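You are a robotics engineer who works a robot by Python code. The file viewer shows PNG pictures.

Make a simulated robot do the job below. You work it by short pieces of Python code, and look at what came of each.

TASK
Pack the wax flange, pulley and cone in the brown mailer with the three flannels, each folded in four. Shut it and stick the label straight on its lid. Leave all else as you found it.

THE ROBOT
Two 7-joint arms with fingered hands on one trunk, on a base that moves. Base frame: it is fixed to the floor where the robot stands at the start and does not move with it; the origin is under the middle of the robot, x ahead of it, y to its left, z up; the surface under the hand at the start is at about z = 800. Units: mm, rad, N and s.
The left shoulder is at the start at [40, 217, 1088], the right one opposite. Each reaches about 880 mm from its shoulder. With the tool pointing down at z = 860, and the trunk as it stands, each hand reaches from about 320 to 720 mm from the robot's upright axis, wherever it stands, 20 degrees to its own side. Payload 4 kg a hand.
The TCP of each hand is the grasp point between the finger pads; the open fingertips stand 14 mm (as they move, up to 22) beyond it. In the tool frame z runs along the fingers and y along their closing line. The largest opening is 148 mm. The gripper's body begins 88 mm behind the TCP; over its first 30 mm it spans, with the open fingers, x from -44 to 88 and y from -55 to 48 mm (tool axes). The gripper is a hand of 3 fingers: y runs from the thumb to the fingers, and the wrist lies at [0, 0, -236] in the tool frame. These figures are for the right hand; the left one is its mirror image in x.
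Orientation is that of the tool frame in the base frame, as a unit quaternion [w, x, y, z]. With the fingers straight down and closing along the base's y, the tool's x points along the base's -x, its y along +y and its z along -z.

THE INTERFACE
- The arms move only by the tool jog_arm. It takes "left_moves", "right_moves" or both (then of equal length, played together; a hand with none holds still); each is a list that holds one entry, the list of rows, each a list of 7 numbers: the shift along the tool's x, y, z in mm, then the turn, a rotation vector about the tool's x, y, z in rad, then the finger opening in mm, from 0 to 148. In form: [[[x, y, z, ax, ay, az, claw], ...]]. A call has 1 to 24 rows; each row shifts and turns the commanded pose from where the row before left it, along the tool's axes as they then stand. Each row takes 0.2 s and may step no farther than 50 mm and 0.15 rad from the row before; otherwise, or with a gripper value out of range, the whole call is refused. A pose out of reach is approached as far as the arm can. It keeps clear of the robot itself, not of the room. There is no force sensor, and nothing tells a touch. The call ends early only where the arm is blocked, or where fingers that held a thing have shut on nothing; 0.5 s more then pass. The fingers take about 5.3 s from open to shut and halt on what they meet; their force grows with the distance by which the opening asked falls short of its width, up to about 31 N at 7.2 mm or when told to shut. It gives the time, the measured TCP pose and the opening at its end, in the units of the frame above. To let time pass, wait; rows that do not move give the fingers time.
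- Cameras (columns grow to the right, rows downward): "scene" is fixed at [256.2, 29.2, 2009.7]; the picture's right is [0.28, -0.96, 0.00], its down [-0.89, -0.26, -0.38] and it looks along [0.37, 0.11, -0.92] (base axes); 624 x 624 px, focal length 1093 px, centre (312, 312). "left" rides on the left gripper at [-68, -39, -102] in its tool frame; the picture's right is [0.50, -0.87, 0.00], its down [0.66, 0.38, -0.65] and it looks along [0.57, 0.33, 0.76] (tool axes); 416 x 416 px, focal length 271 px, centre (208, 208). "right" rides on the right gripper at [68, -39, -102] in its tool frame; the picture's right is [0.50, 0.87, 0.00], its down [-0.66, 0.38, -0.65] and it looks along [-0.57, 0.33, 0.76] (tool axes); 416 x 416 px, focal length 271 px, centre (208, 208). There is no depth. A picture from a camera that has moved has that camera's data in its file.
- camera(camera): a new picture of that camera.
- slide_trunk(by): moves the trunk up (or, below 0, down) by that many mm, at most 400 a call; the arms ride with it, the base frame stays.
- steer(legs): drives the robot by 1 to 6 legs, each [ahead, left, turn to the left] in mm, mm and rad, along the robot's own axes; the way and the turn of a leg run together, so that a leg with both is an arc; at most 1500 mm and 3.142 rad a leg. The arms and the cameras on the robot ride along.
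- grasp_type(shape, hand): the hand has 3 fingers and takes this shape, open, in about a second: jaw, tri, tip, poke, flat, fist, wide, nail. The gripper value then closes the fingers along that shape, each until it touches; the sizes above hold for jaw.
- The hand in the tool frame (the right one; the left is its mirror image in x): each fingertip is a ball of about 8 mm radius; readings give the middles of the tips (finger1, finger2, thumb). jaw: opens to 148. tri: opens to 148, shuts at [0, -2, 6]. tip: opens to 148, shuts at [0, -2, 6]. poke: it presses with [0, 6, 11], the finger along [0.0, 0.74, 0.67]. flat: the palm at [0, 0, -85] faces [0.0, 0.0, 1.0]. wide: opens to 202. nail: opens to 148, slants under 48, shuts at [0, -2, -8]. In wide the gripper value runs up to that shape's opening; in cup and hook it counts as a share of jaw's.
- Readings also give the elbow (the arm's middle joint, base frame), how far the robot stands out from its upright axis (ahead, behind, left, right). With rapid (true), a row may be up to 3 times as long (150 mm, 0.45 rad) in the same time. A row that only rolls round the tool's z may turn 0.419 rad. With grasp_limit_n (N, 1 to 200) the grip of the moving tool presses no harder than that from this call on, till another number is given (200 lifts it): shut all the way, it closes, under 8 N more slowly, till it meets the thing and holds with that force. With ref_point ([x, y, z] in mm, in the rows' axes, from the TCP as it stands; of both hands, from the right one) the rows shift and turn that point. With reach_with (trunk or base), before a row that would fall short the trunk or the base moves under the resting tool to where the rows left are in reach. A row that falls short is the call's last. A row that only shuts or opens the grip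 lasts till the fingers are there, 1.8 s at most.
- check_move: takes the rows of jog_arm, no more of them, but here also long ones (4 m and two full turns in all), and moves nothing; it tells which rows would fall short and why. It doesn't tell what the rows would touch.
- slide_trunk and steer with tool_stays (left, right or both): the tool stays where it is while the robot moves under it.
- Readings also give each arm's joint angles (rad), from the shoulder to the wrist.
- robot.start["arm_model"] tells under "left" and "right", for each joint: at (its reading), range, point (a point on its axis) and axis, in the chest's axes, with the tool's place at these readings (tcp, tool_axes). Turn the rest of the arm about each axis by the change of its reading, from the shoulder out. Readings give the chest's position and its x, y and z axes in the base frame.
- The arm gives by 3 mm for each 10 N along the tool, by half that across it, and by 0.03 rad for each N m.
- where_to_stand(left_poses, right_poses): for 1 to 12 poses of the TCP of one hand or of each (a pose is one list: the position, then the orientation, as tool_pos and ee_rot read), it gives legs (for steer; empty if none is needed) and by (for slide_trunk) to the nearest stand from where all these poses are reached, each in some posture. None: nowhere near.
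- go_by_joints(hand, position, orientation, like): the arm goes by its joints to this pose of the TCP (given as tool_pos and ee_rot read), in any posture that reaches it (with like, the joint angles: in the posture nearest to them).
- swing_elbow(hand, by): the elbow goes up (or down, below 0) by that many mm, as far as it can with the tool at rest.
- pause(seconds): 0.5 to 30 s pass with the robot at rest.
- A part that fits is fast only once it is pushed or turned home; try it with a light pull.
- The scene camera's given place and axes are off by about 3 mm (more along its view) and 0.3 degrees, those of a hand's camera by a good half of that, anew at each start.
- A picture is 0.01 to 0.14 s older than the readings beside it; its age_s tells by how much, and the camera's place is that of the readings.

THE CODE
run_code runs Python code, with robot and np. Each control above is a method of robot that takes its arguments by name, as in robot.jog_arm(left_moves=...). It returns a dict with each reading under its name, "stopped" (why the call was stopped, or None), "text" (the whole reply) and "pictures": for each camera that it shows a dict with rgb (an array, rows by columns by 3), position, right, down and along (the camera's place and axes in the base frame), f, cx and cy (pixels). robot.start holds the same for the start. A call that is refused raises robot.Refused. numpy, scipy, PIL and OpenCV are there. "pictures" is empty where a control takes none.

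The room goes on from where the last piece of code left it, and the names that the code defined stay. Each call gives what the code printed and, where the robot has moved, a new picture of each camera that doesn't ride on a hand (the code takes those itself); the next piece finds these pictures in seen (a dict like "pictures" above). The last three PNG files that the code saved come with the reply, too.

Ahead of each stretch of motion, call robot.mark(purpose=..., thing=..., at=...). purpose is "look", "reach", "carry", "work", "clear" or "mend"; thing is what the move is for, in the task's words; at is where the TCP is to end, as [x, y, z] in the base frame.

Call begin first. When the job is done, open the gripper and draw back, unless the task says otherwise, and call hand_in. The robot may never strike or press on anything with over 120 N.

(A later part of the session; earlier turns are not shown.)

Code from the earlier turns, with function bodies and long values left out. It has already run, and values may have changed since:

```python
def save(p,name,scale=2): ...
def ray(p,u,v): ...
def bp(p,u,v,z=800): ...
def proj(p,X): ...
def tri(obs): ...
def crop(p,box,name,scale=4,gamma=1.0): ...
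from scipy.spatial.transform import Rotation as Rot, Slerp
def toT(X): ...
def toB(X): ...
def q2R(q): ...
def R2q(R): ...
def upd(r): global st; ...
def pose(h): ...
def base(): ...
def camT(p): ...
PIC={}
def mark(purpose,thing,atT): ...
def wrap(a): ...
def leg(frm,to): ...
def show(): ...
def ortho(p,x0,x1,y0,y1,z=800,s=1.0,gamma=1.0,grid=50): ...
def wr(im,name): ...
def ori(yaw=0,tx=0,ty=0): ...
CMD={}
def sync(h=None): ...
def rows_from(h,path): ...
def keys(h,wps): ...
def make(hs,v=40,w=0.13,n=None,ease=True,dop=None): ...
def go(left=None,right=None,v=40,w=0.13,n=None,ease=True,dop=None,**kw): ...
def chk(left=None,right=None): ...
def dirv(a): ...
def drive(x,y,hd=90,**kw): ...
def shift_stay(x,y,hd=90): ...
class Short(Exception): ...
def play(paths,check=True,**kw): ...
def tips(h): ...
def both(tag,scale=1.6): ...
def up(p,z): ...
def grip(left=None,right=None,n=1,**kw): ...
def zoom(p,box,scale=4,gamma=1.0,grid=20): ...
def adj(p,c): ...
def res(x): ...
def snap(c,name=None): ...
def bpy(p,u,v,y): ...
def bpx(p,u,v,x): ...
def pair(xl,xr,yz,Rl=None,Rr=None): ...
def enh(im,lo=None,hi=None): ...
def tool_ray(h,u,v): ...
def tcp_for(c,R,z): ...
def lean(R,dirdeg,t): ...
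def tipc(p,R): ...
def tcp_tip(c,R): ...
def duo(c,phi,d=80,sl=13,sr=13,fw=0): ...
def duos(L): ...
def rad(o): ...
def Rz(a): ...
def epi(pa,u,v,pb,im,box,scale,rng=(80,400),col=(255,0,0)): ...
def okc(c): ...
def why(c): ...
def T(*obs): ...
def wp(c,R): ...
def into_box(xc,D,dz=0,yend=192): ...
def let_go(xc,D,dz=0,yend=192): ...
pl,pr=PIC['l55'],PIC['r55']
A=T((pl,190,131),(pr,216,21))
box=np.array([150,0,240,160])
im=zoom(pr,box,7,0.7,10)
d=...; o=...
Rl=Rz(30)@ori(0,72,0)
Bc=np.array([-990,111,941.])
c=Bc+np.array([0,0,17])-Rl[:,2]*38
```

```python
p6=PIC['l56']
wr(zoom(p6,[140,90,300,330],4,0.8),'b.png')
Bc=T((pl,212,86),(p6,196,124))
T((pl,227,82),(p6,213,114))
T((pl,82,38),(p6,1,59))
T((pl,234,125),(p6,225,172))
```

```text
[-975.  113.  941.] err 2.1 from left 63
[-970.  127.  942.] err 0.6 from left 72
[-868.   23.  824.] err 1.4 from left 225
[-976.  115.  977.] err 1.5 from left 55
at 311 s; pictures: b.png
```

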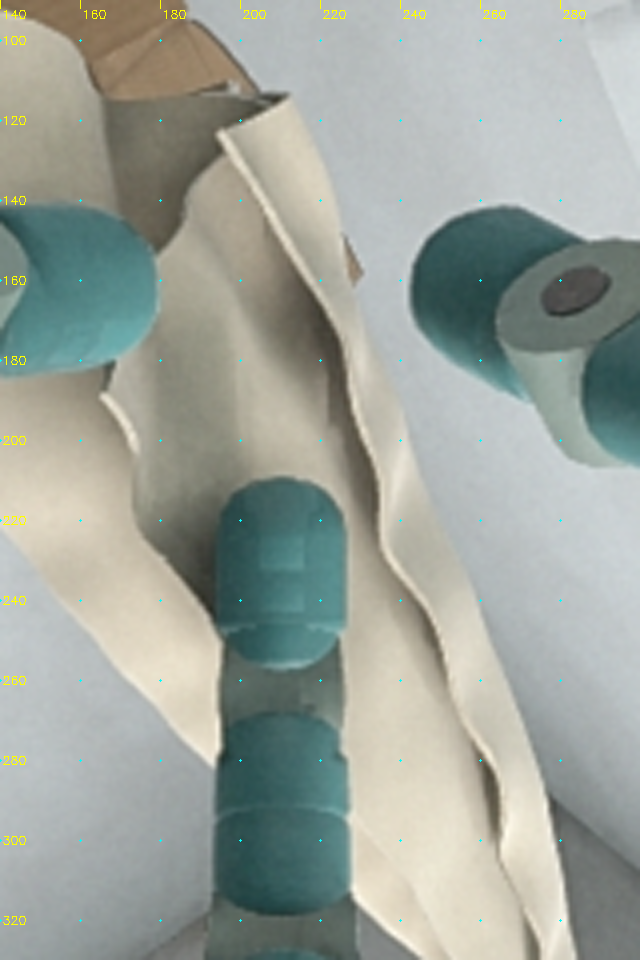

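```python
Rl=Rz(35)@ori(0,72,0)
mark('reach','cream flannel',[-970,124,958])
go(left=[wp([-1000,103,964],Rz(33)@ori(0,72,0))+(36,),wp([-982,112,960],Rl)+(36,)],v=15)
both('57'); print(tips('left'))
```

```text
left at [-985.1  107.9  961.4] err [ 0.4  0.8 -0.5] rot err [-0.001, -0.001, -0.001] open 36.2
[[-978.64   96.05  938.76]
 [-966.64  104.26  980.94]
 [-995.49  132.13  959.82]]
at 314 s; pictures: scene, hands.png
```

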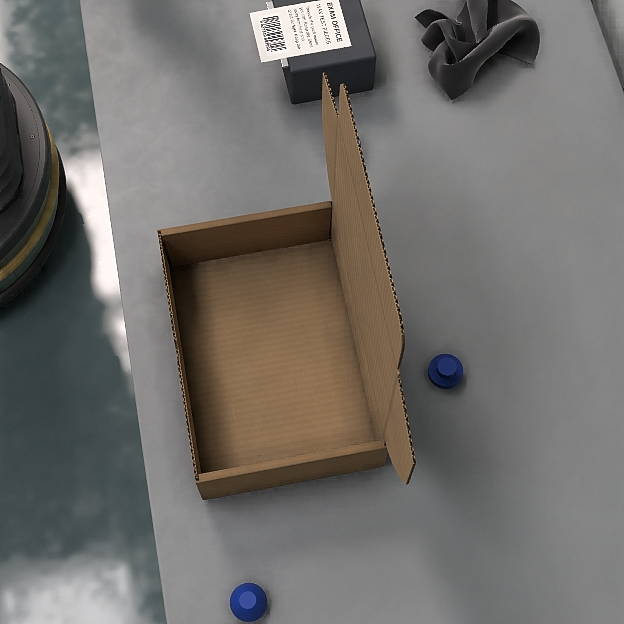

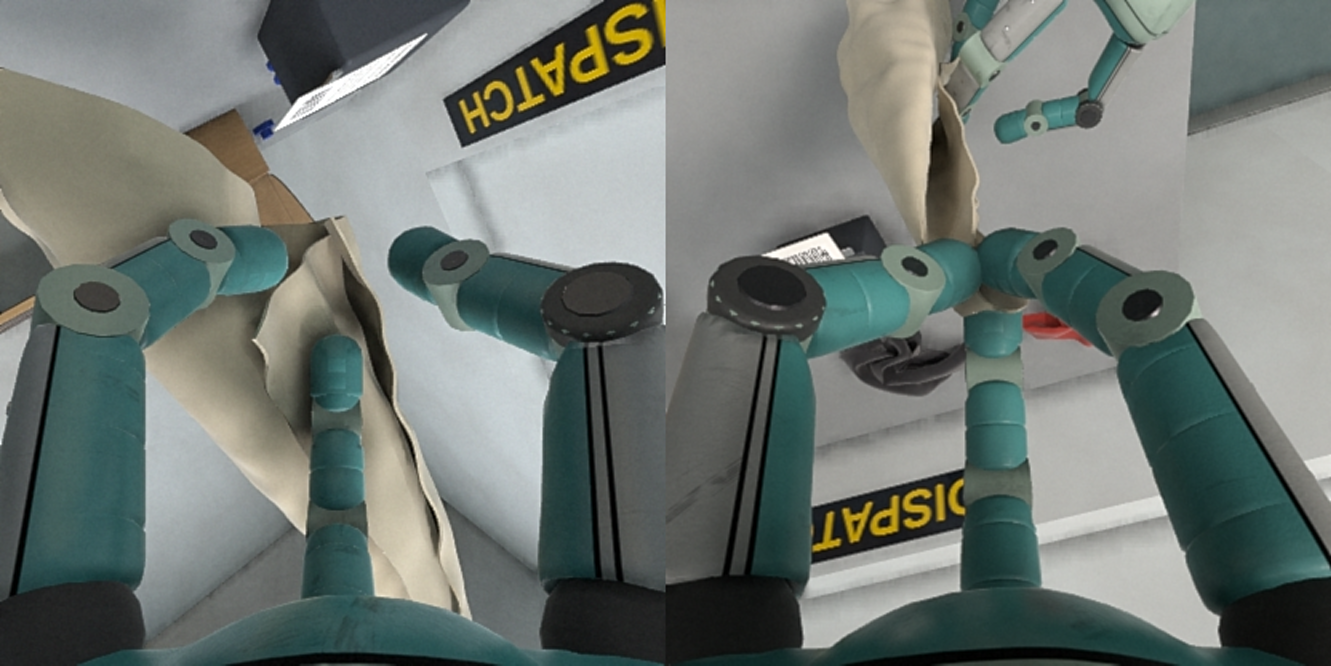

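```python
p7,r7=PIC['l57'],PIC['r57']
wr(zoom(p7,[140,110,300,330],4,0.8),'b.png')
box=np.array([140,0,240,160]); 
im=zoom(r7,box,6,0.7,10)
for uv,col in [((205,139),(255,0,0)),((158,213),(0,255,0)),((224,172),(0,0,255))]:
    epi(p7,*uv,r7,im,box,6,col=col)
wr(im,'a.png')
o,d=ray(p7,205,139)
for t in (130,140,150,160,170,180): 
    X=o+d*t; print(t,np.round(X),round(np.linalg.norm(X-tipc(*pose('right')[:2]))))
```

```text
130 [-983.  118.  939.] 227
140 [-974.  122.  940.] 226
150 [-964.  125.  941.] 226
160 [-955.  129.  942.] 226
170 [-946.  133.  943.] 227
180 [-937.  136.  944.] 228
at 314 s; pictures: b.png, a.png
```

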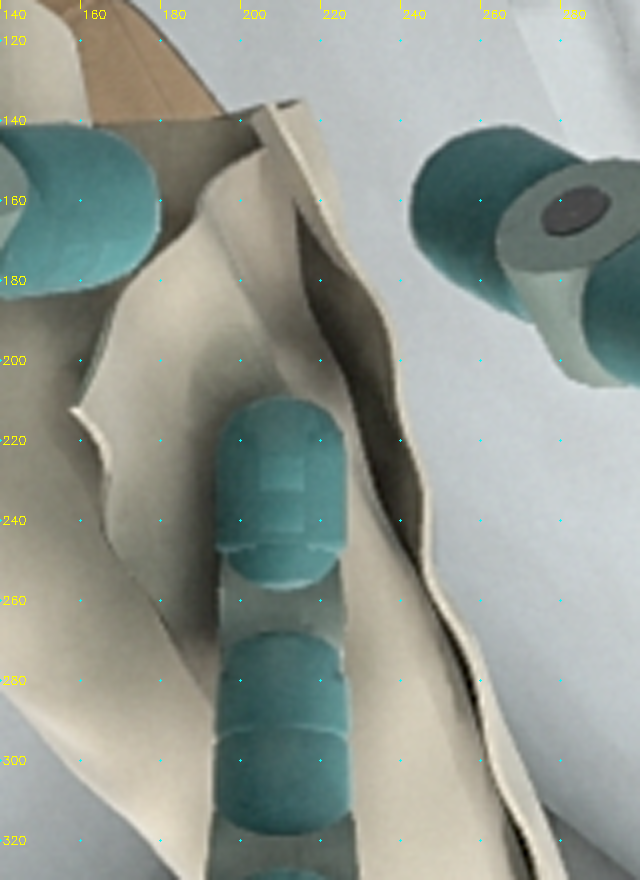

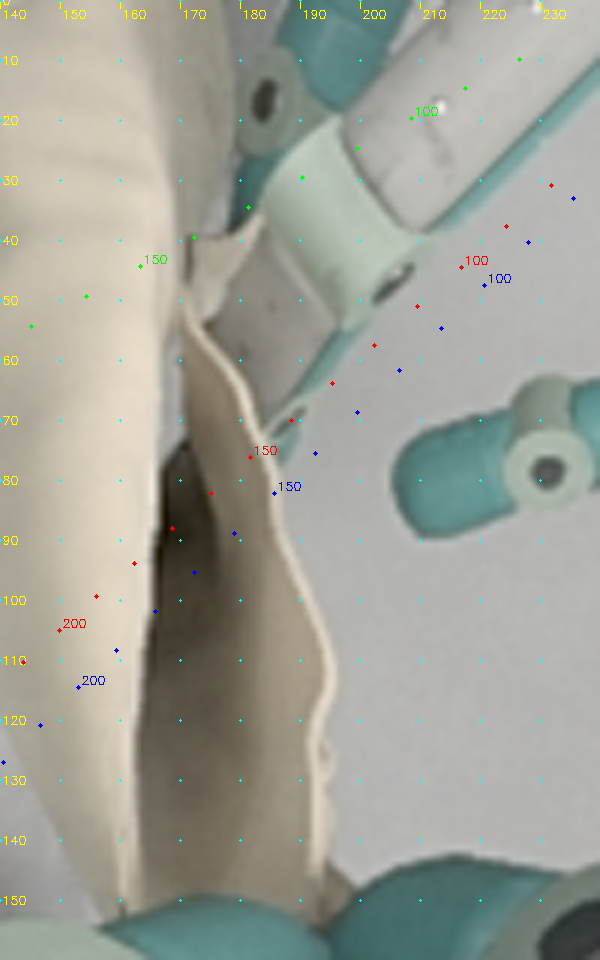

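```python
Rl=Rz(38)@ori(0,72,0)
go(left=[wp([-954,134,957],Rl)+(36,)],v=12)
both('58'); print(tips('left'))
p8=PIC['l58']
wr(zoom(p8,[140,110,300,330],4,0.8),'b.png')
```

```text
left at [-957.2  129.5  957.9] err [ 0.1  0.6 -1. ] rot err [-0.005, 0.002, -0.003] open 36.2
[[-950.15  117.91  935.29]
 [-938.47  126.87  977.4 ]
 [-968.73  153.19  956.27]]
at 315 s; pictures: scene, hands.png, b.png
```

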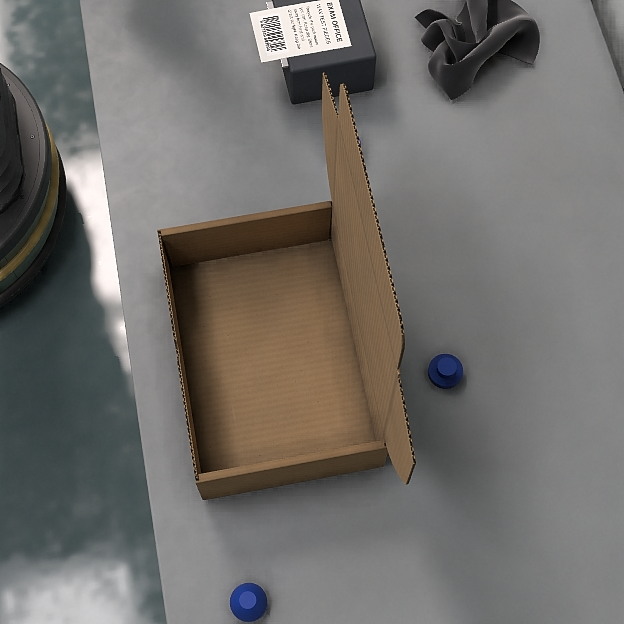

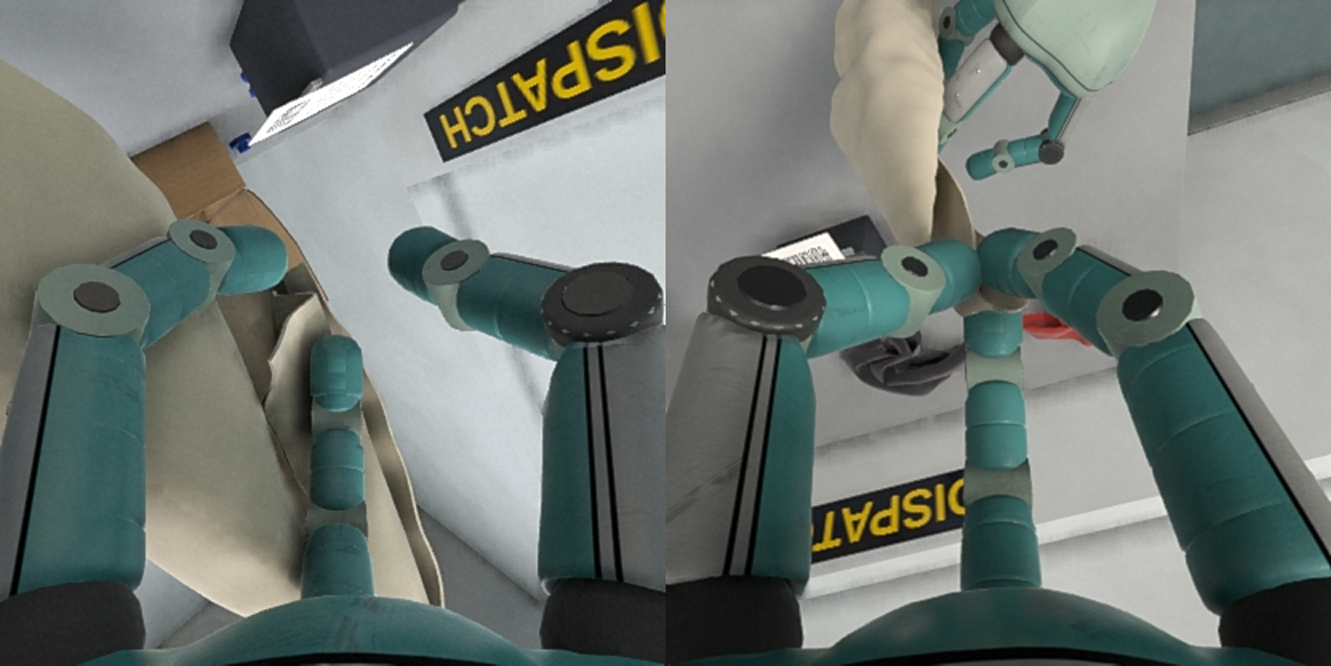

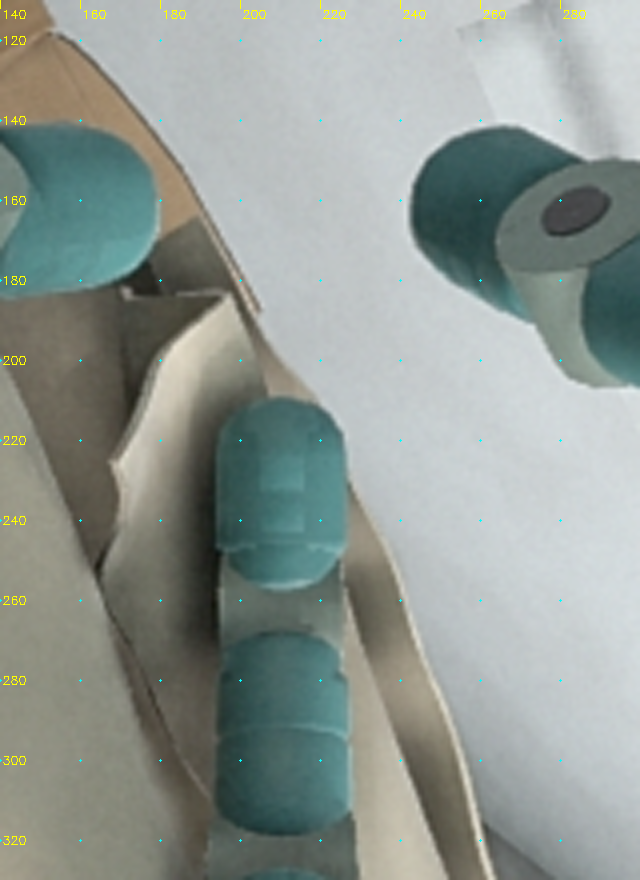

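```python
mark('reach','cream flannel',[-1005,108,960])
Rl=Rz(25)@ori(0,72,0)
go(left=[wp([-1005,110,962],Rl)+(36,)],v=15)
both('59'); print(tips('left'))
p9=PIC['l59']
wr(zoom(p9,[120,80,300,330],4,0.8),'b.png')
```

```text
left at [-1009.8   106.4   963.3] err [-0.5  0.6 -0.6] rot err [0.001, 0.001, 0.004] open 36.0
[[-1005.47    93.69   940.63]
 [ -992.2     99.67   982.8 ]
 [-1015.96   132.06   961.79]]
at 318 s; pictures: scene, hands.png, b.png
```

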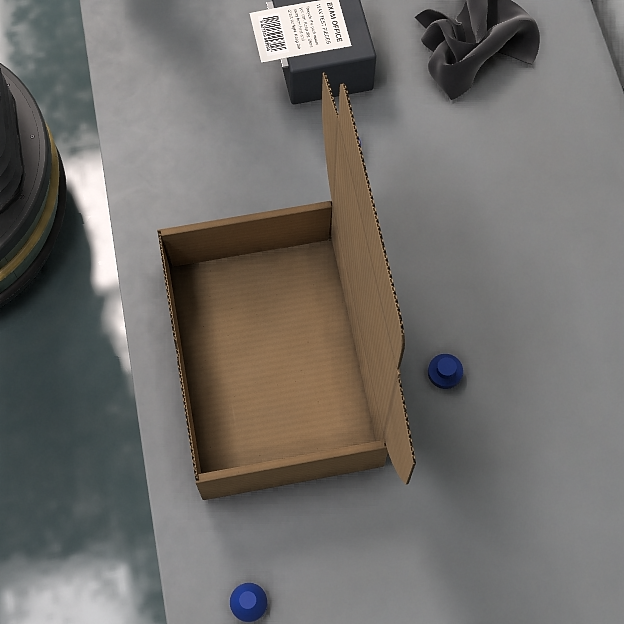

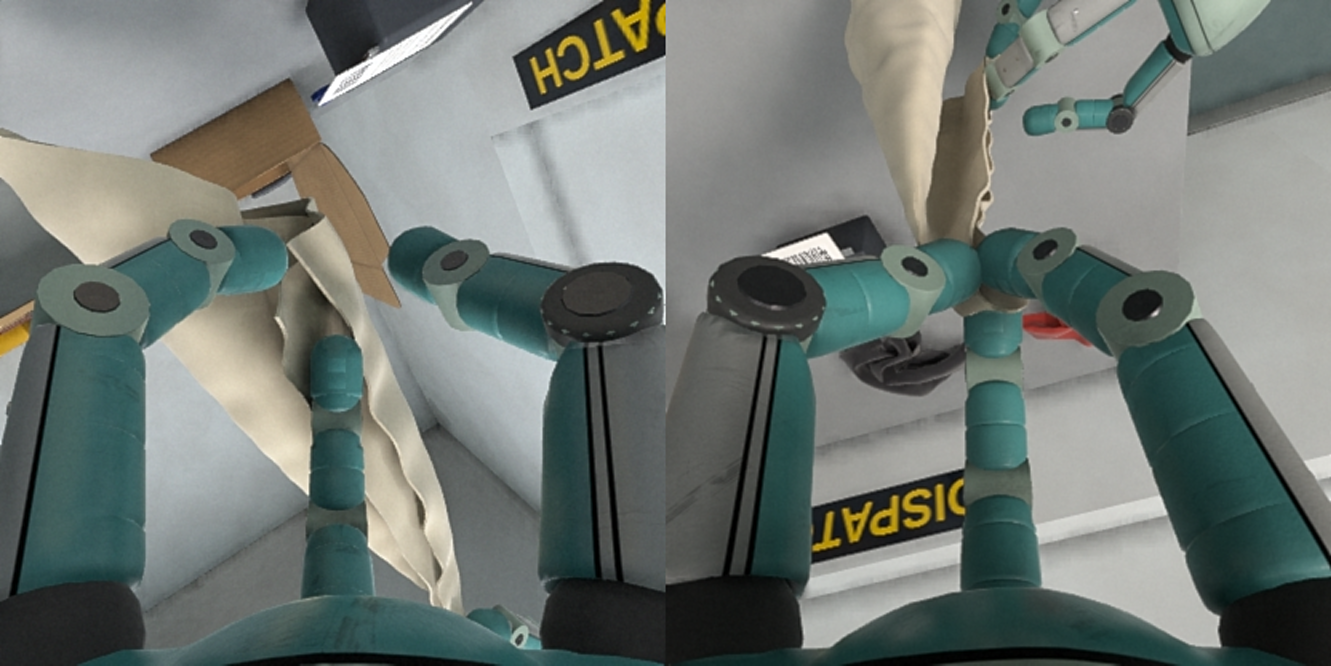

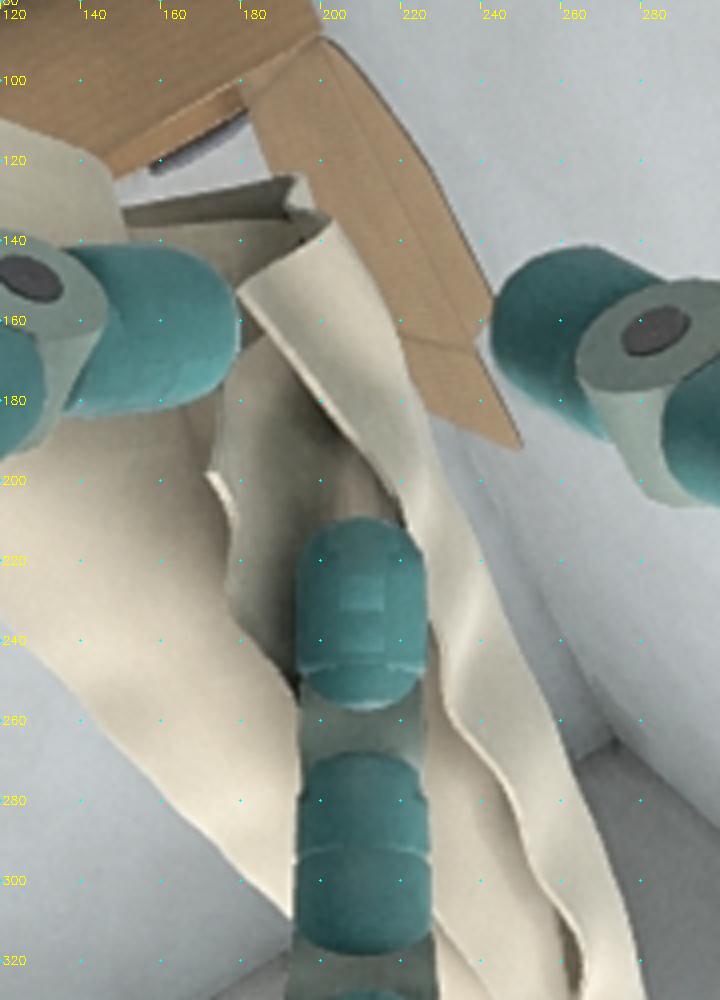

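```python
r9=PIC['r59']
box=np.array([150,0,250,160]); 
im=zoom(r9,box,6,0.7,10)
for uv,col in [((180,152),(255,0,0)),((172,198),(0,255,0)),((219,202),(0,0,255)),((232,256),(255,0,255)),((246,277),(0,255,255))]:
    epi(p9,*uv,r9,im,box,6,col=col)
wr(im,'a.png')
for uv in [(180,152),(202,135),(219,202)]:
  o,d=ray(p9,*uv)
  for t in (130,140,150,160,170): 
    X=o+d*t; print(uv,t,np.round(X),round(np.linalg.norm(X-tipc(*pose('right')[:2]))))
```

```text
(180, 152) 130 [-1004.   103.   941.] 225
(180, 152) 140 [-994.  104.  942.] 224
(180, 152) 150 [-984.  105.  942.] 222
(180, 152) 160 [-974.  106.  943.] 221
(180, 152) 170 [-964.  107.  944.] 221
(202, 135) 130 [-1005.   116.   939.] 229
(202, 135) 140 [-996.  118.  940.] 227
(202, 135) 150 [-986.  120.  940.] 226
(202, 135) 160 [-976.  122.  941.] 225
(202, 135) 170 [-966.  124.  942.] 225
(219, 202) 130 [-1010.   107.   970.] 198
(219, 202) 140 [-1000.   108.   973.] 194
(219, 202) 150 [-991.  110.  976.] 190
(219, 202) 160 [-981.  111.  979.] 186
(219, 202) 170 [-972.  112.  982.] 183
at 318 s; pictures: a.png
```

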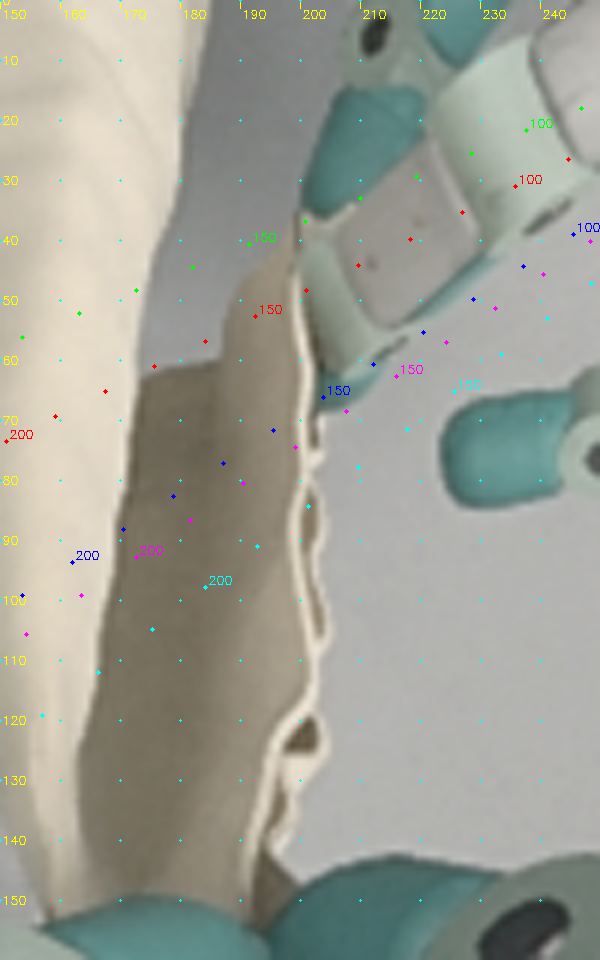

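```python
mark('reach','cream flannel',[-998,86,978])
Rl=Rz(22)@ori(0,72,0)
go(left=[wp([-1042,100,972],Rl)+(40,),wp([-1052,68,990],Rl)+(44,)],v=18)
both('60'); print(tips('left'))
p9,r9=PIC['l60'],PIC['r60']
wr(zoom(p9,[120,60,300,310],4,0.8),'b.png')
wr(zoom(r9,[150,0,250,160],6,0.7,10),'a.png')
```

```text
left at [-1057.     64.5   991.9] err [-0.4  0.5  0. ] rot err [-0.001, 0.0, 0.003] open 43.8
[[-1053.33    50.55   964.77]
 [-1038.65    55.39  1014.75]
 [-1062.61    93.88   990.18]]
at 321 s; pictures: scene, hands.png, b.png, a.png
```

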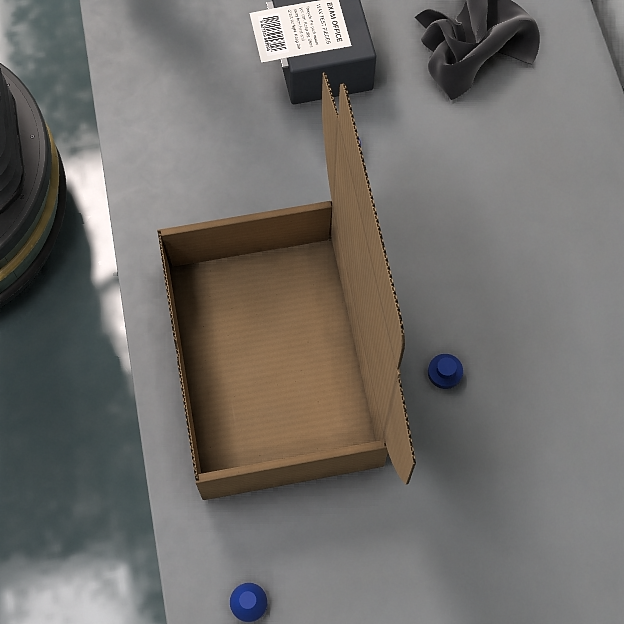

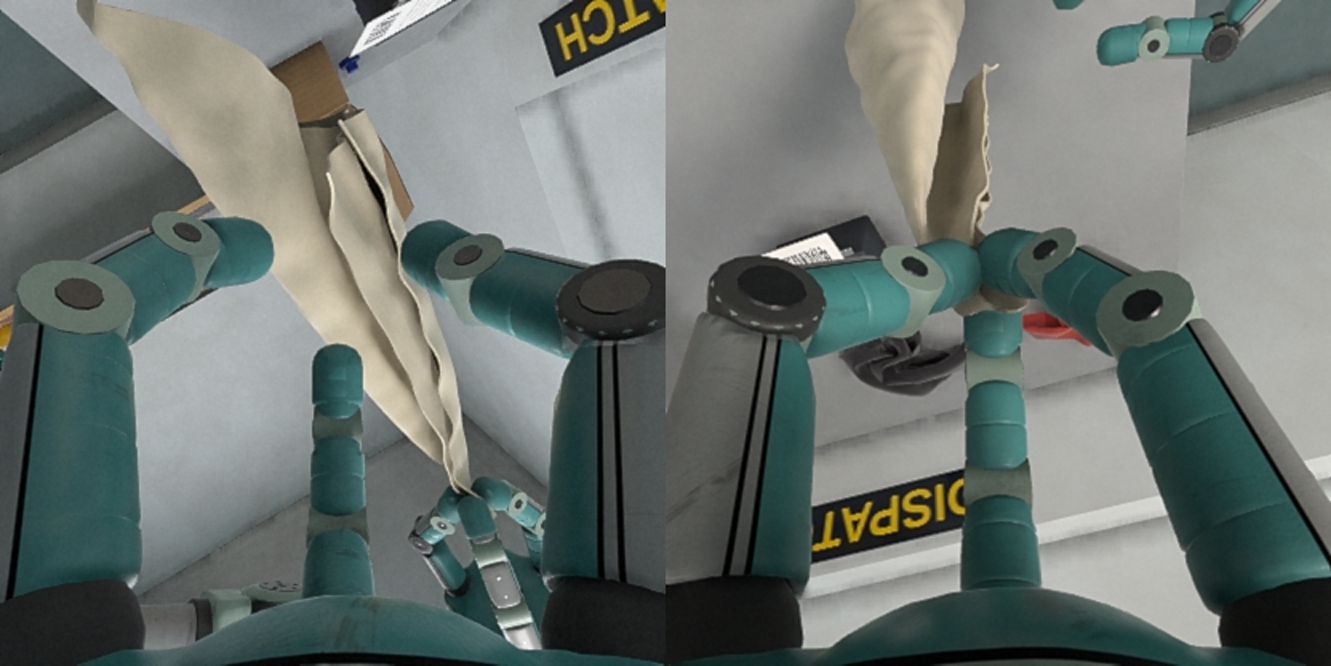

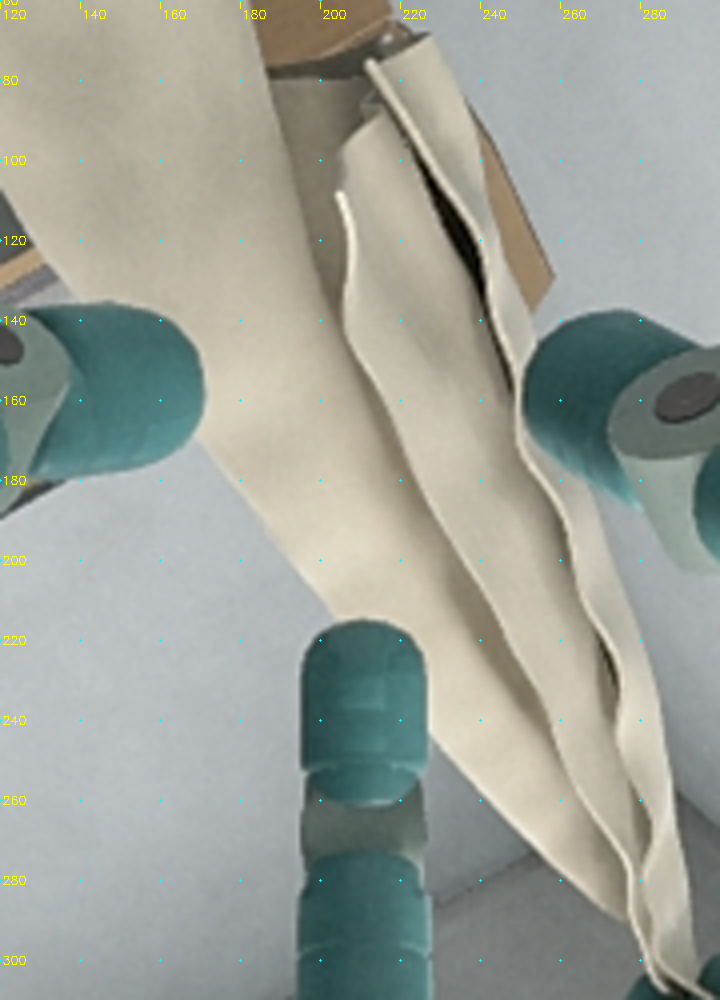

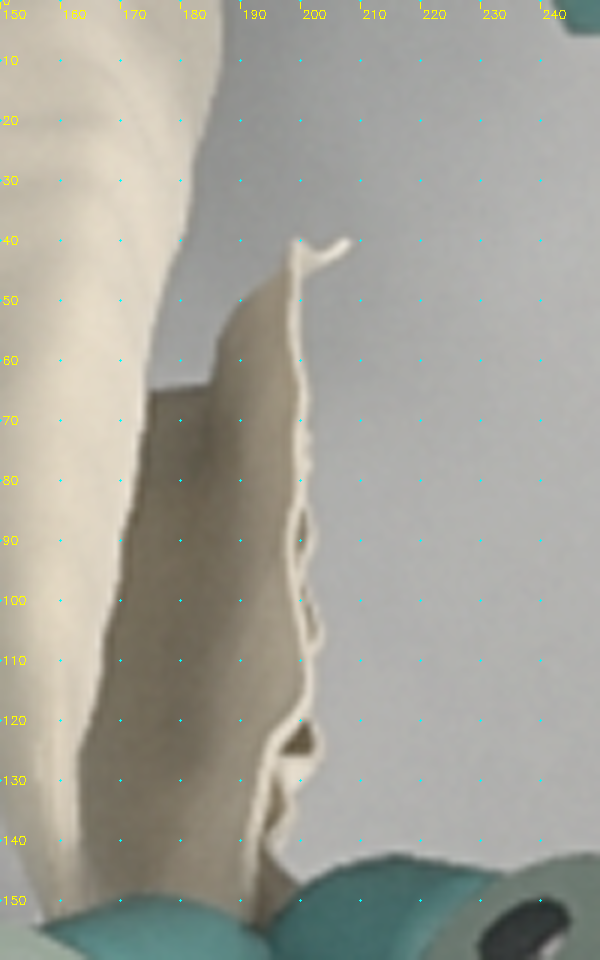

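```python
A=T((p9,205,108),(r9,208,40))
T((p9,206,140),(r9,199,40))
box=np.array([150,0,250,160]); 
im=zoom(r9,box,6,0.7,10)
for uv,col in [((206,97),(255,0,0)),((216,88),(0,255,0)),((212,76),(0,0,255)),((217,160),(255,0,255))]:
    epi(p9,*uv,r9,im,box,6,col=col)
    o,d=ray(p9,*uv); print(uv,[(t,np.round(o+d*t).tolist()) for t in (180,190,200,210,220)])
wr(im,'a.png')
```

```text
[-1002.    92.   958.] err 2.7 from left 71
[-992.   84.  976.] err 2.2 from left 69
(206, 97) [(180, [-1005.0, 93.0, 952.0]), (190, [-995.0, 96.0, 952.0]), (200, [-985.0, 98.0, 952.0]), (210, [-975.0, 100.0, 951.0]), (220, [-966.0, 102.0, 951.0])]
(216, 88) [(180, [-1007.0, 101.0, 951.0]), (190, [-997.0, 104.0, 950.0]), (200, [-987.0, 106.0, 950.0]), (210, [-978.0, 109.0, 949.0]), (220, [-968.0, 111.0, 949.0])]
(212, 76) [(180, [-1007.0, 102.0, 944.0]), (190, [-998.0, 104.0, 943.0]), (200, [-988.0, 107.0, 942.0]), (210, [-978.0, 110.0, 941.0]), (220, [-969.0, 112.0, 940.0])]
(217, 160) [(180, [-1005.0, 81.0, 989.0]), (190, [-995.0, 83.0, 991.0]), (200, [-986.0, 84.0, 993.0]), (210, [-976.0, 86.0, 994.0]), (220, [-966.0, 87.0, 996.0])]
at 321 s; pictures: a.png
```

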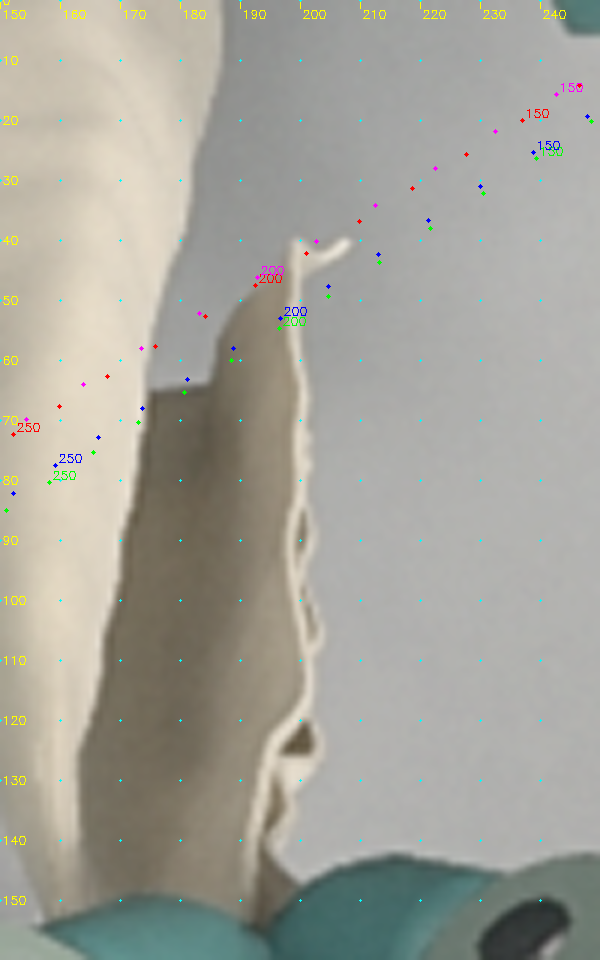

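```python
Rl=Rz(45)@ori(0,74,0)
c=np.array([-985,95,967.])
mark('reach','cream flannel',c)
go(left=[wp(c-Rl[:,2]*35,Rz(42)@ori(0,74,0))+(34,),wp(c,Rl)+(32,)],v=16)
both('61'); print(tips('left'))
p9,r9=PIC['l61'],PIC['r61']
wr(zoom(p9,[120,90,300,310],4,0.8),'b.png')
wr(zoom(r9,[150,0,250,160],6,0.7,10),'a.png')
```

```text
left at [-987.    90.4  968. ] err [ 0.6  0.9 -0.7] rot err [0.004, 0.002, -0.001] open 33.0
[[ -979.11    81.92   946.44]
 [ -970.82    90.25   985.83]
 [-1000.42   112.1    965.92]]
at 325 s; pictures: scene, hands.png, b.png, a.png
```

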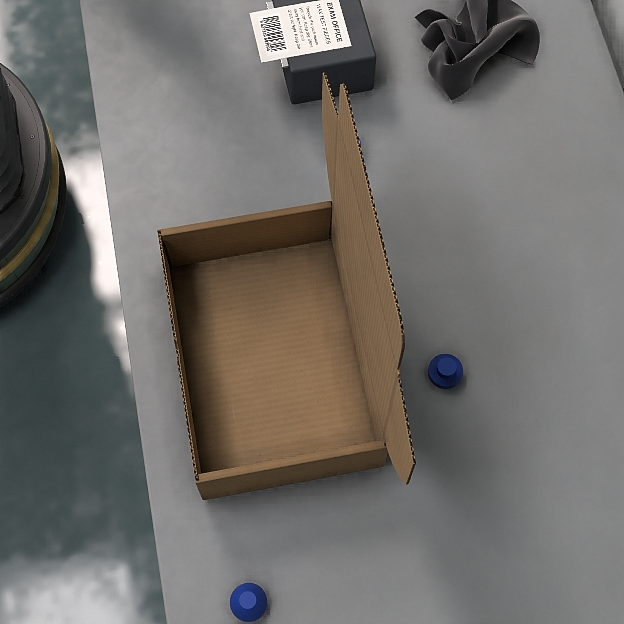

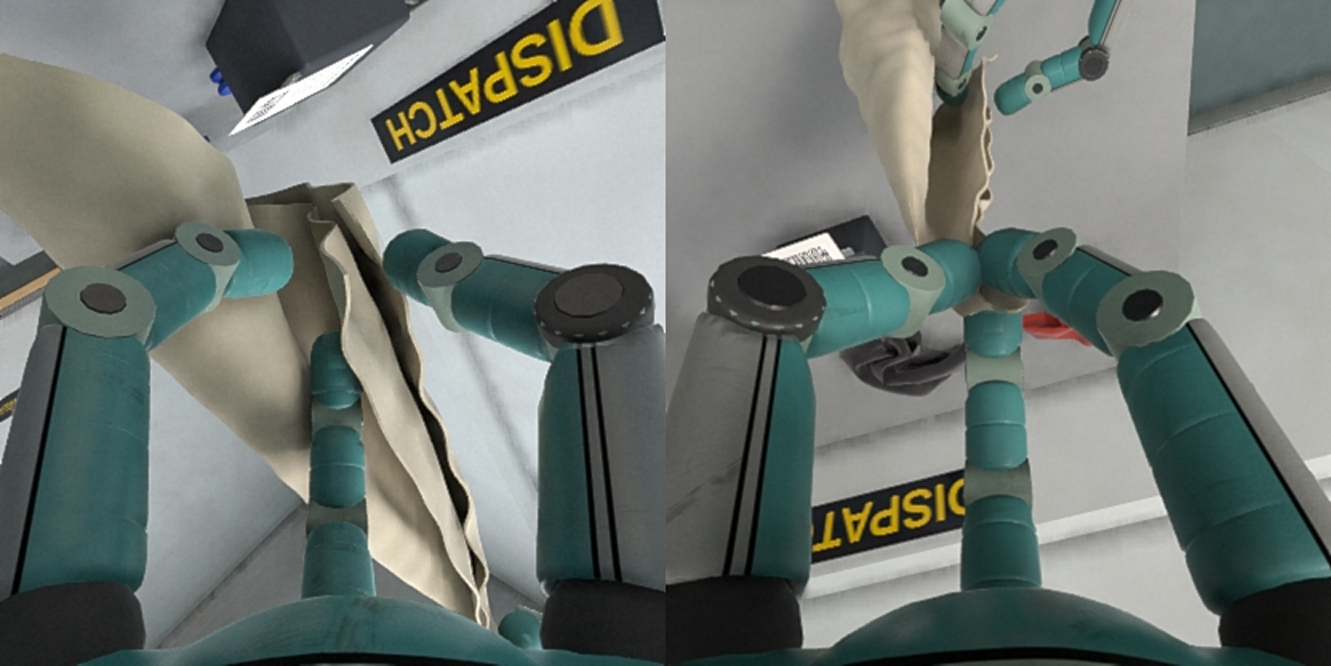

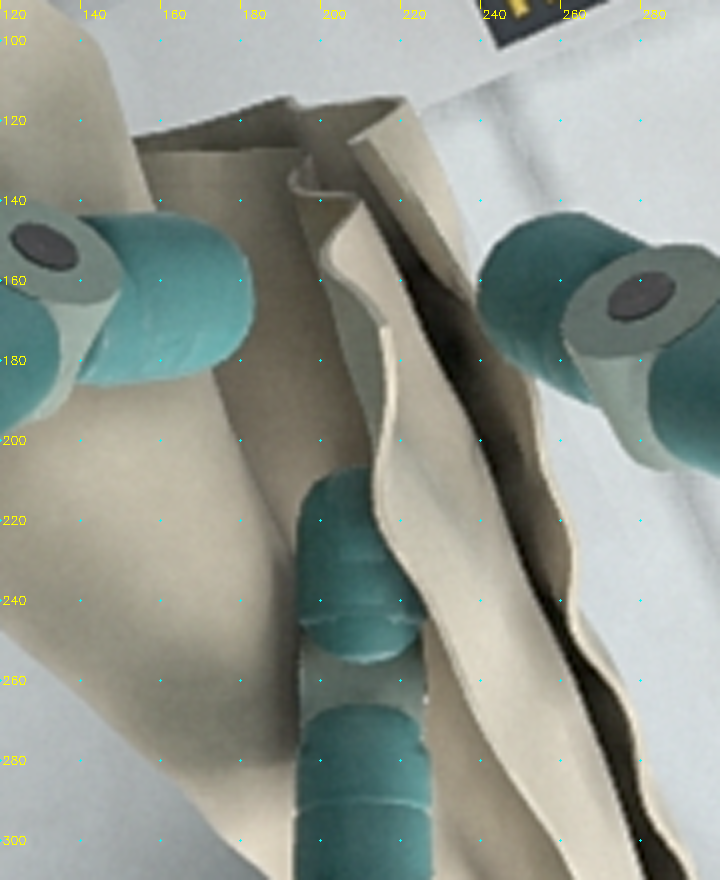

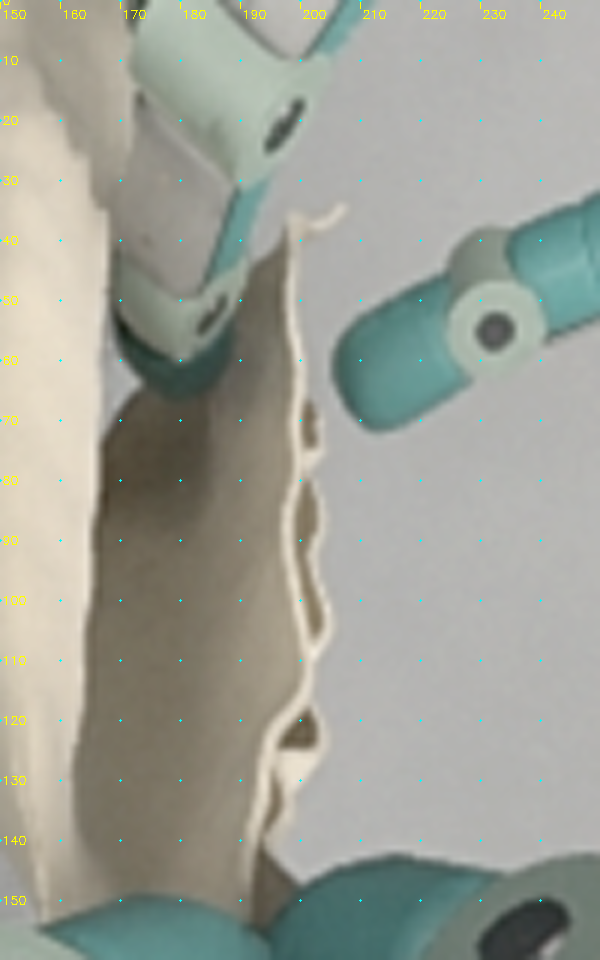

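```python
grip(left=0)
both('62'); print(tips('left'))
p9,r9=PIC['l62'],PIC['r62']
wr(zoom(p9,[120,90,300,310],4,0.8),'b.png')
```

```text
left at [-987.2   90.5  968. ] err [ 0.5  1.  -0.7] rot err [0.004, 0.002, -0.001] open 0.0
[[-979.26   91.15  958.97]
 [-976.57   93.19  972.16]
 [-986.82  101.08  966.66]]
at 328 s; pictures: scene, hands.png, b.png
```

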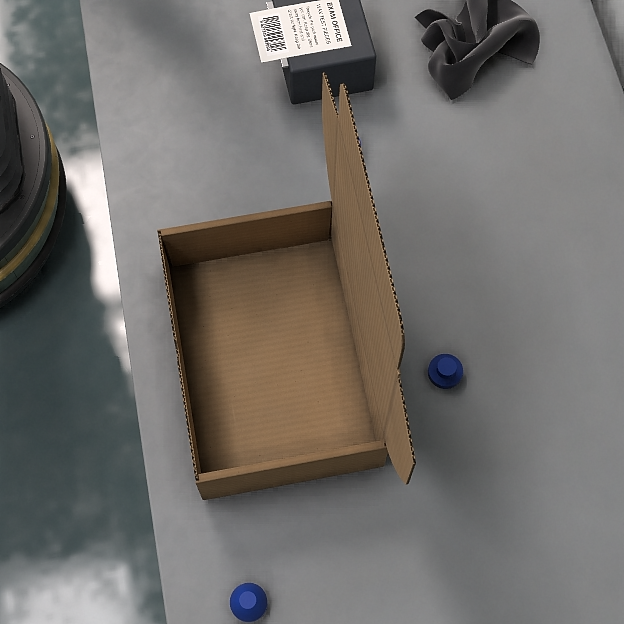

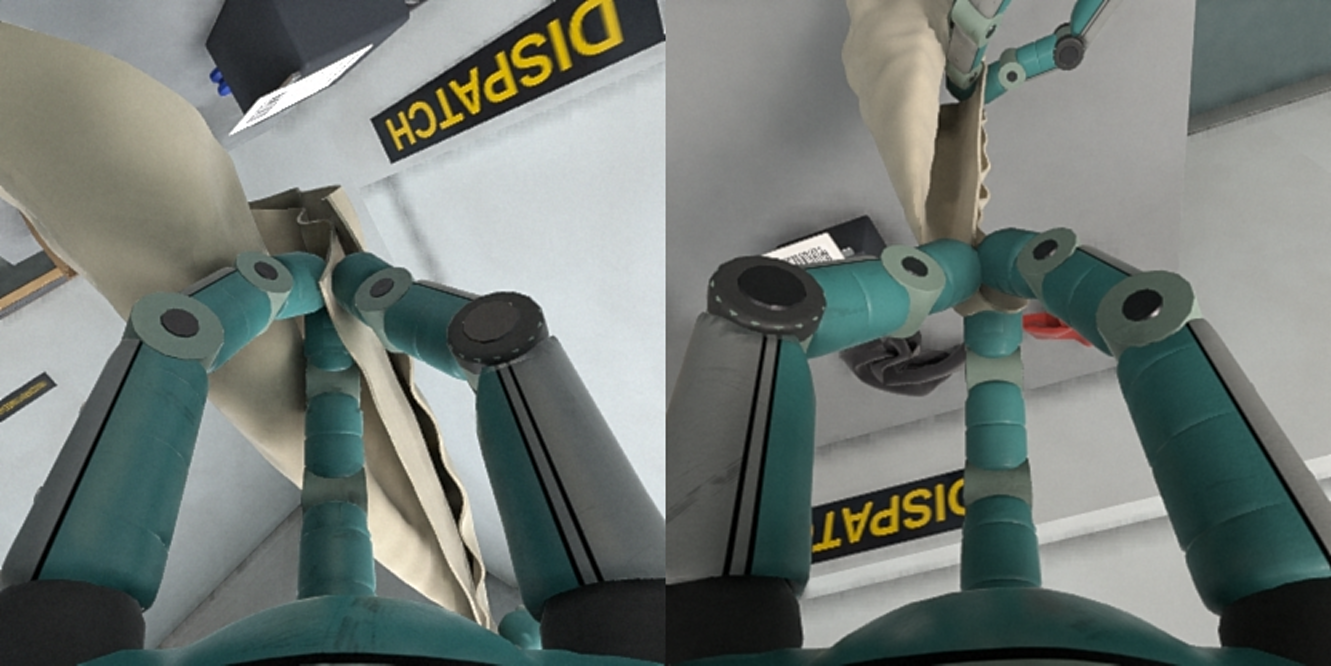

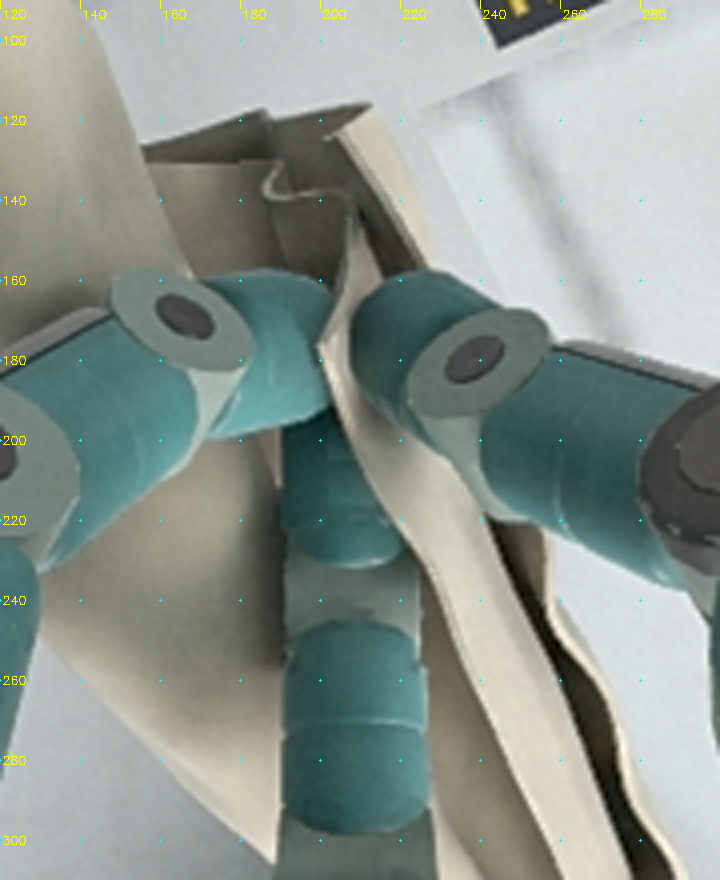

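```python
def RL(fw,yw=0,sl=3): return lean(lean(ori(yw),0,sl),90,fw)
def RR(fw,yw=0,sr=3): return lean(lean(ori(yw),180,sr),90,fw)
def hang_path(xl,xr,Y,z,ywr,nseg=4,D=None):
    cl0,cr0=tipc(*CMD['left']),tipc(*CMD['right'])
    cl1,cr1=np.array([xl,Y,z]),np.array([xr,Y,z])
    d0=cl0-cr0; d1=cl1-cr1; n0,n1=np.linalg.norm(d0),np.linalg.norm(d1)
    ax=np.cross(d0,d1); ang=np.arctan2(np.linalg.norm(ax),d0@d1); ax/=np.linalg.norm(ax)
    sl=Slerp([0,1],Rot.from_matrix([CMD['left'][1],RL(0)])); sr=Slerp([0,1],Rot.from_matrix([CMD['right'][1],RR(0,ywr)]))
    L=[];R_=[]
    for s in np.arange(1,nseg+1)/nseg:
        cr=cr0+(cr1-cr0)*s; d=Rot.from_rotvec(ax*ang*s).apply(d0)/n0*(n0+(n1-n0)*s-(5*np.sin(np.pi*s)))
        L.append(wp(cr+d,sl(s).as_matrix())); R_.append(wp(cr,sr(s).as_matrix()))
    return L,R_
def P1path(xl,xr,Y0,ywr,dl=0,dr=0):
    lay=[(0,1040,0),(22,1005,0),(82,962,0),(162,903,0)]
    back=[(112,906,8),(64,893,16),(32,860,24),(19,830,30),(19,815,30)]
    f=lambda S:([wp([xl,Y0+y+dl,z],RL(fw)) for y,z,fw in S],[wp([xr,Y0+y+dr,z],RR(fw,ywr)) for y,z,fw in S])
    return f(lay),f(back)
for sh in (0,60,120,180):
  for ywr in (-150,-165,-178):
    L,R_=hang_path(-1208+sh,-1012+sh,40,1075,ywr)
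    (l1,r1),(l2,r2)=P1path(-1208+sh,-1012+sh,40,ywr)
    a={'left_moves':[rows_from('left',keys('left',L+l1+l2)[1:])],'right_moves':[rows_from('right',keys('right',R_+r1+r2)[1:])]}
    c=robot.check_move(**a)
    print(sh,ywr,okc(c),why(c))
```

```text
0 -150 False [('right', 'row 11, 12, 13 (row 11: joint 5, 7 at its end (1 is at the shoulder); short by 44.0 mm and')]
0 -165 False [('right', 'row 10, 11, 12, 13 (row 10: joint 5, 7 at its end (1 is at the shoulder); short by 43.0 mm')]
0 -178 False [('right', 'row 4, 5, 6, 7, 9, 10, 11, 12, 13 (row 4: joint 6, 7 at its end (1 is at the shoulder); sh')]
60 -150 False [('right', 'row 11, 12, 13 (row 11: joint 5, 7 at its end (1 is at the shoulder); short by 25.0 mm and')]
60 -165 False [('right', 'row 10, 11, 12, 13 (row 10: joint 5, 7 at its end (1 is at the shoulder); short by 25.0 mm')]
60 -178 False [('right', 'row 4, 5, 6, 9, 10, 11, 12, 13 (row 4: joint 6, 7 at its end (1 is at the shoulder); short')]
120 -150 False [('right', 'row 12, 13 (row 12: joint 5, 7 at its end (1 is at the shoulder); short by 35.0 mm and 0.1')]
120 -165 False [('right', 'row 11, 12, 13 (row 11: joint 5, 7 at its end (1 is at the shoulder); short by 46.0 mm and')]
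120 -178 False [('right', 'row 10, 11, 12, 13 (row 10: joint 5, 7 at its end (1 is at the shoulder); short by 46.0 mm')]
180 -150 False [('left ', 'row 8 (row 8: the arm is stretched; short by 4.0 mm and 0.0 rad; another posture of the ar'), ('right', 'row 12, 13 (row 12: joint 5, 7 at its end (1 is at the shoulder); short by 9.0 mm and 0.03')]
180 -165 False [('left ', 'row 8 (row 8: the arm is stretched; short by 4.0 mm and 0.0 rad; another posture of the ar'), ('right', 'row 11, 12, 13 (row 11: joint 5, 7 at its end (1 is at the shoulder); short by 13.0 mm and')]
180 -178 False [('left ', 'row 8 (row 8: the arm is stretched; short by 4.0 mm and 0.0 rad; another posture of the ar'), ('right', 'row 10, 11, 12, 13 (row 10: joint 5, 7 at its end (1 is at the shoulder); short by 16.0 mm')]
at 328 s; pictures: scene
```

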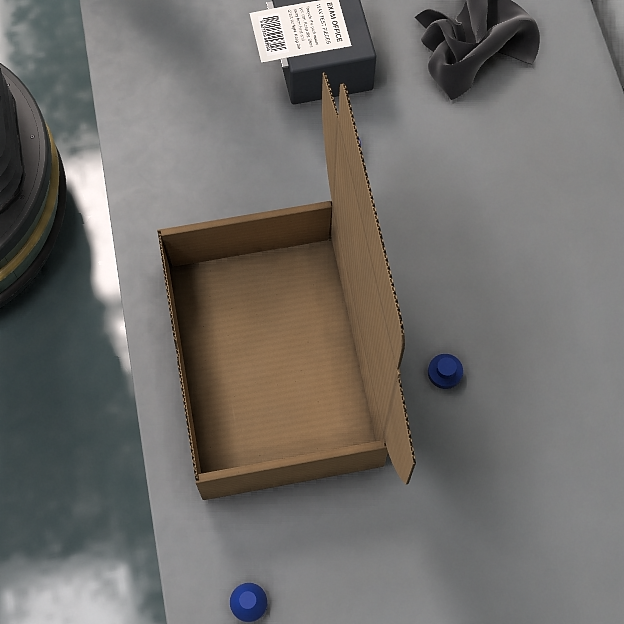

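```python
def P1path(xl,xr,Y0,ywr,dl=0,dr=0,fr=30,sr=3,fl=30,ywl=0,dz=0):
    lay=[(0,1040,0),(22,1005,0),(82,962,0),(162,903,0)]
    back=[(112,906,.27),(64,893,.53),(32,860,.8),(19,830,1),(19,815+dz,1)]
    f=lambda S:([wp([xl,Y0+y+dl,z],RL(fw*fl,ywl)) for y,z,fw in S],[wp([xr,Y0+y+dr,z],RR(fw*fr,ywr,3+(sr-3)*fw)) for y,z,fw in S])
    return f(lay),f(back)
for sh in (80,140):
  for ywr in (-155,-170):
   for fr,sr in ((15,3),(15,-8),(25,-8),(25,-15)):
    L,R_=hang_path(-1208+sh,-1012+sh,40,1075,ywr)
    (l1,r1),(l2,r2)=P1path(-1208+sh,-1012+sh,40,ywr,fr=fr,sr=sr)
    a={'left_moves':[rows_from('left',keys('left',L+l1+l2)[1:])],'right_moves':[rows_from('right',keys('right',R_+r1+r2)[1:])]}
    c=robot.check_move(**a)
    print(sh,ywr,fr,sr,okc(c),why(c))
```

```text
80 -155 15 3 False [('right', 'row 12, 13 (row 12: joint 5, 7 at its end (1 is at the shoulder); short by 20.0 mm and 0.0')]
80 -155 15 -8 False [('right', 'row 11, 12, 13 (row 11: joint 5, 7 at its end (1 is at the shoulder); short by 7.0 mm and ')]
80 -155 25 -8 False [('right', 'row 11, 12, 13 (row 11: joint 5, 7 at its end (1 is at the shoulder); short by 34.0 mm and')]
80 -155 25 -15 False [('right', 'row 11, 12, 13 (row 11: joint 5, 7 at its end (1 is at the shoulder); short by 39.0 mm and')]
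80 -170 15 3 False [('right', 'row 10, 11, 12, 13 (row 10: joint 5, 7 at its end (1 is at the shoulder); short by 7.0 mm ')]
80 -170 15 -8 False [('right', 'row 10, 11, 12, 13 (row 10: joint 5, 7 at its end (1 is at the shoulder); short by 17.0 mm')]
80 -170 25 -8 False [('right', 'row 10, 11, 12, 13 (row 10: joint 5, 7 at its end (1 is at the shoulder); short by 34.0 mm')]
80 -170 25 -15 False [('right', 'row 10, 11, 12, 13 (row 10: joint 5, 7 at its end (1 is at the shoulder); short by 35.0 mm')]
140 -155 15 3 True []
140 -155 15 -8 False [('right', 'row 12, 13 (row 12: joint 5, 7 at its end (1 is at the shoulder); short by 18.0 mm and 0.0')]
140 -155 25 -8 False [('right', 'row 11, 12, 13 (row 11: joint 5, 7 at its end (1 is at the shoulder); short by 15.0 mm and')]
140 -155 25 -15 False [('right', 'row 11, 12, 13 (row 11: joint 5, 7 at its end (1 is at the shoulder); short by 24.0 mm and')]
140 -170 15 3 False [('right', 'row 11, 12, 13 (row 11: joint 5, 7 at its end (1 is at the shoulder); short by 17.0 mm and')]
140 -170 15 -8 False [('right', 'row 11, 12, 13 (row 11: joint 5, 7 at its end (1 is at the shoulder); short by 36.0 mm and')]
140 -170 25 -8 False [('right', 'row 10, 11, 12, 13 (row 10: joint 5, 7 at its end (1 is at the shoulder); short by 10.0 mm')]
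140 -170 25 -15 False [('right', 'row 10, 11, 12, 13 (row 10: joint 5, 7 at its end (1 is at the shoulder); short by 18.0 mm')]
at 328 s; pictures: scene
```

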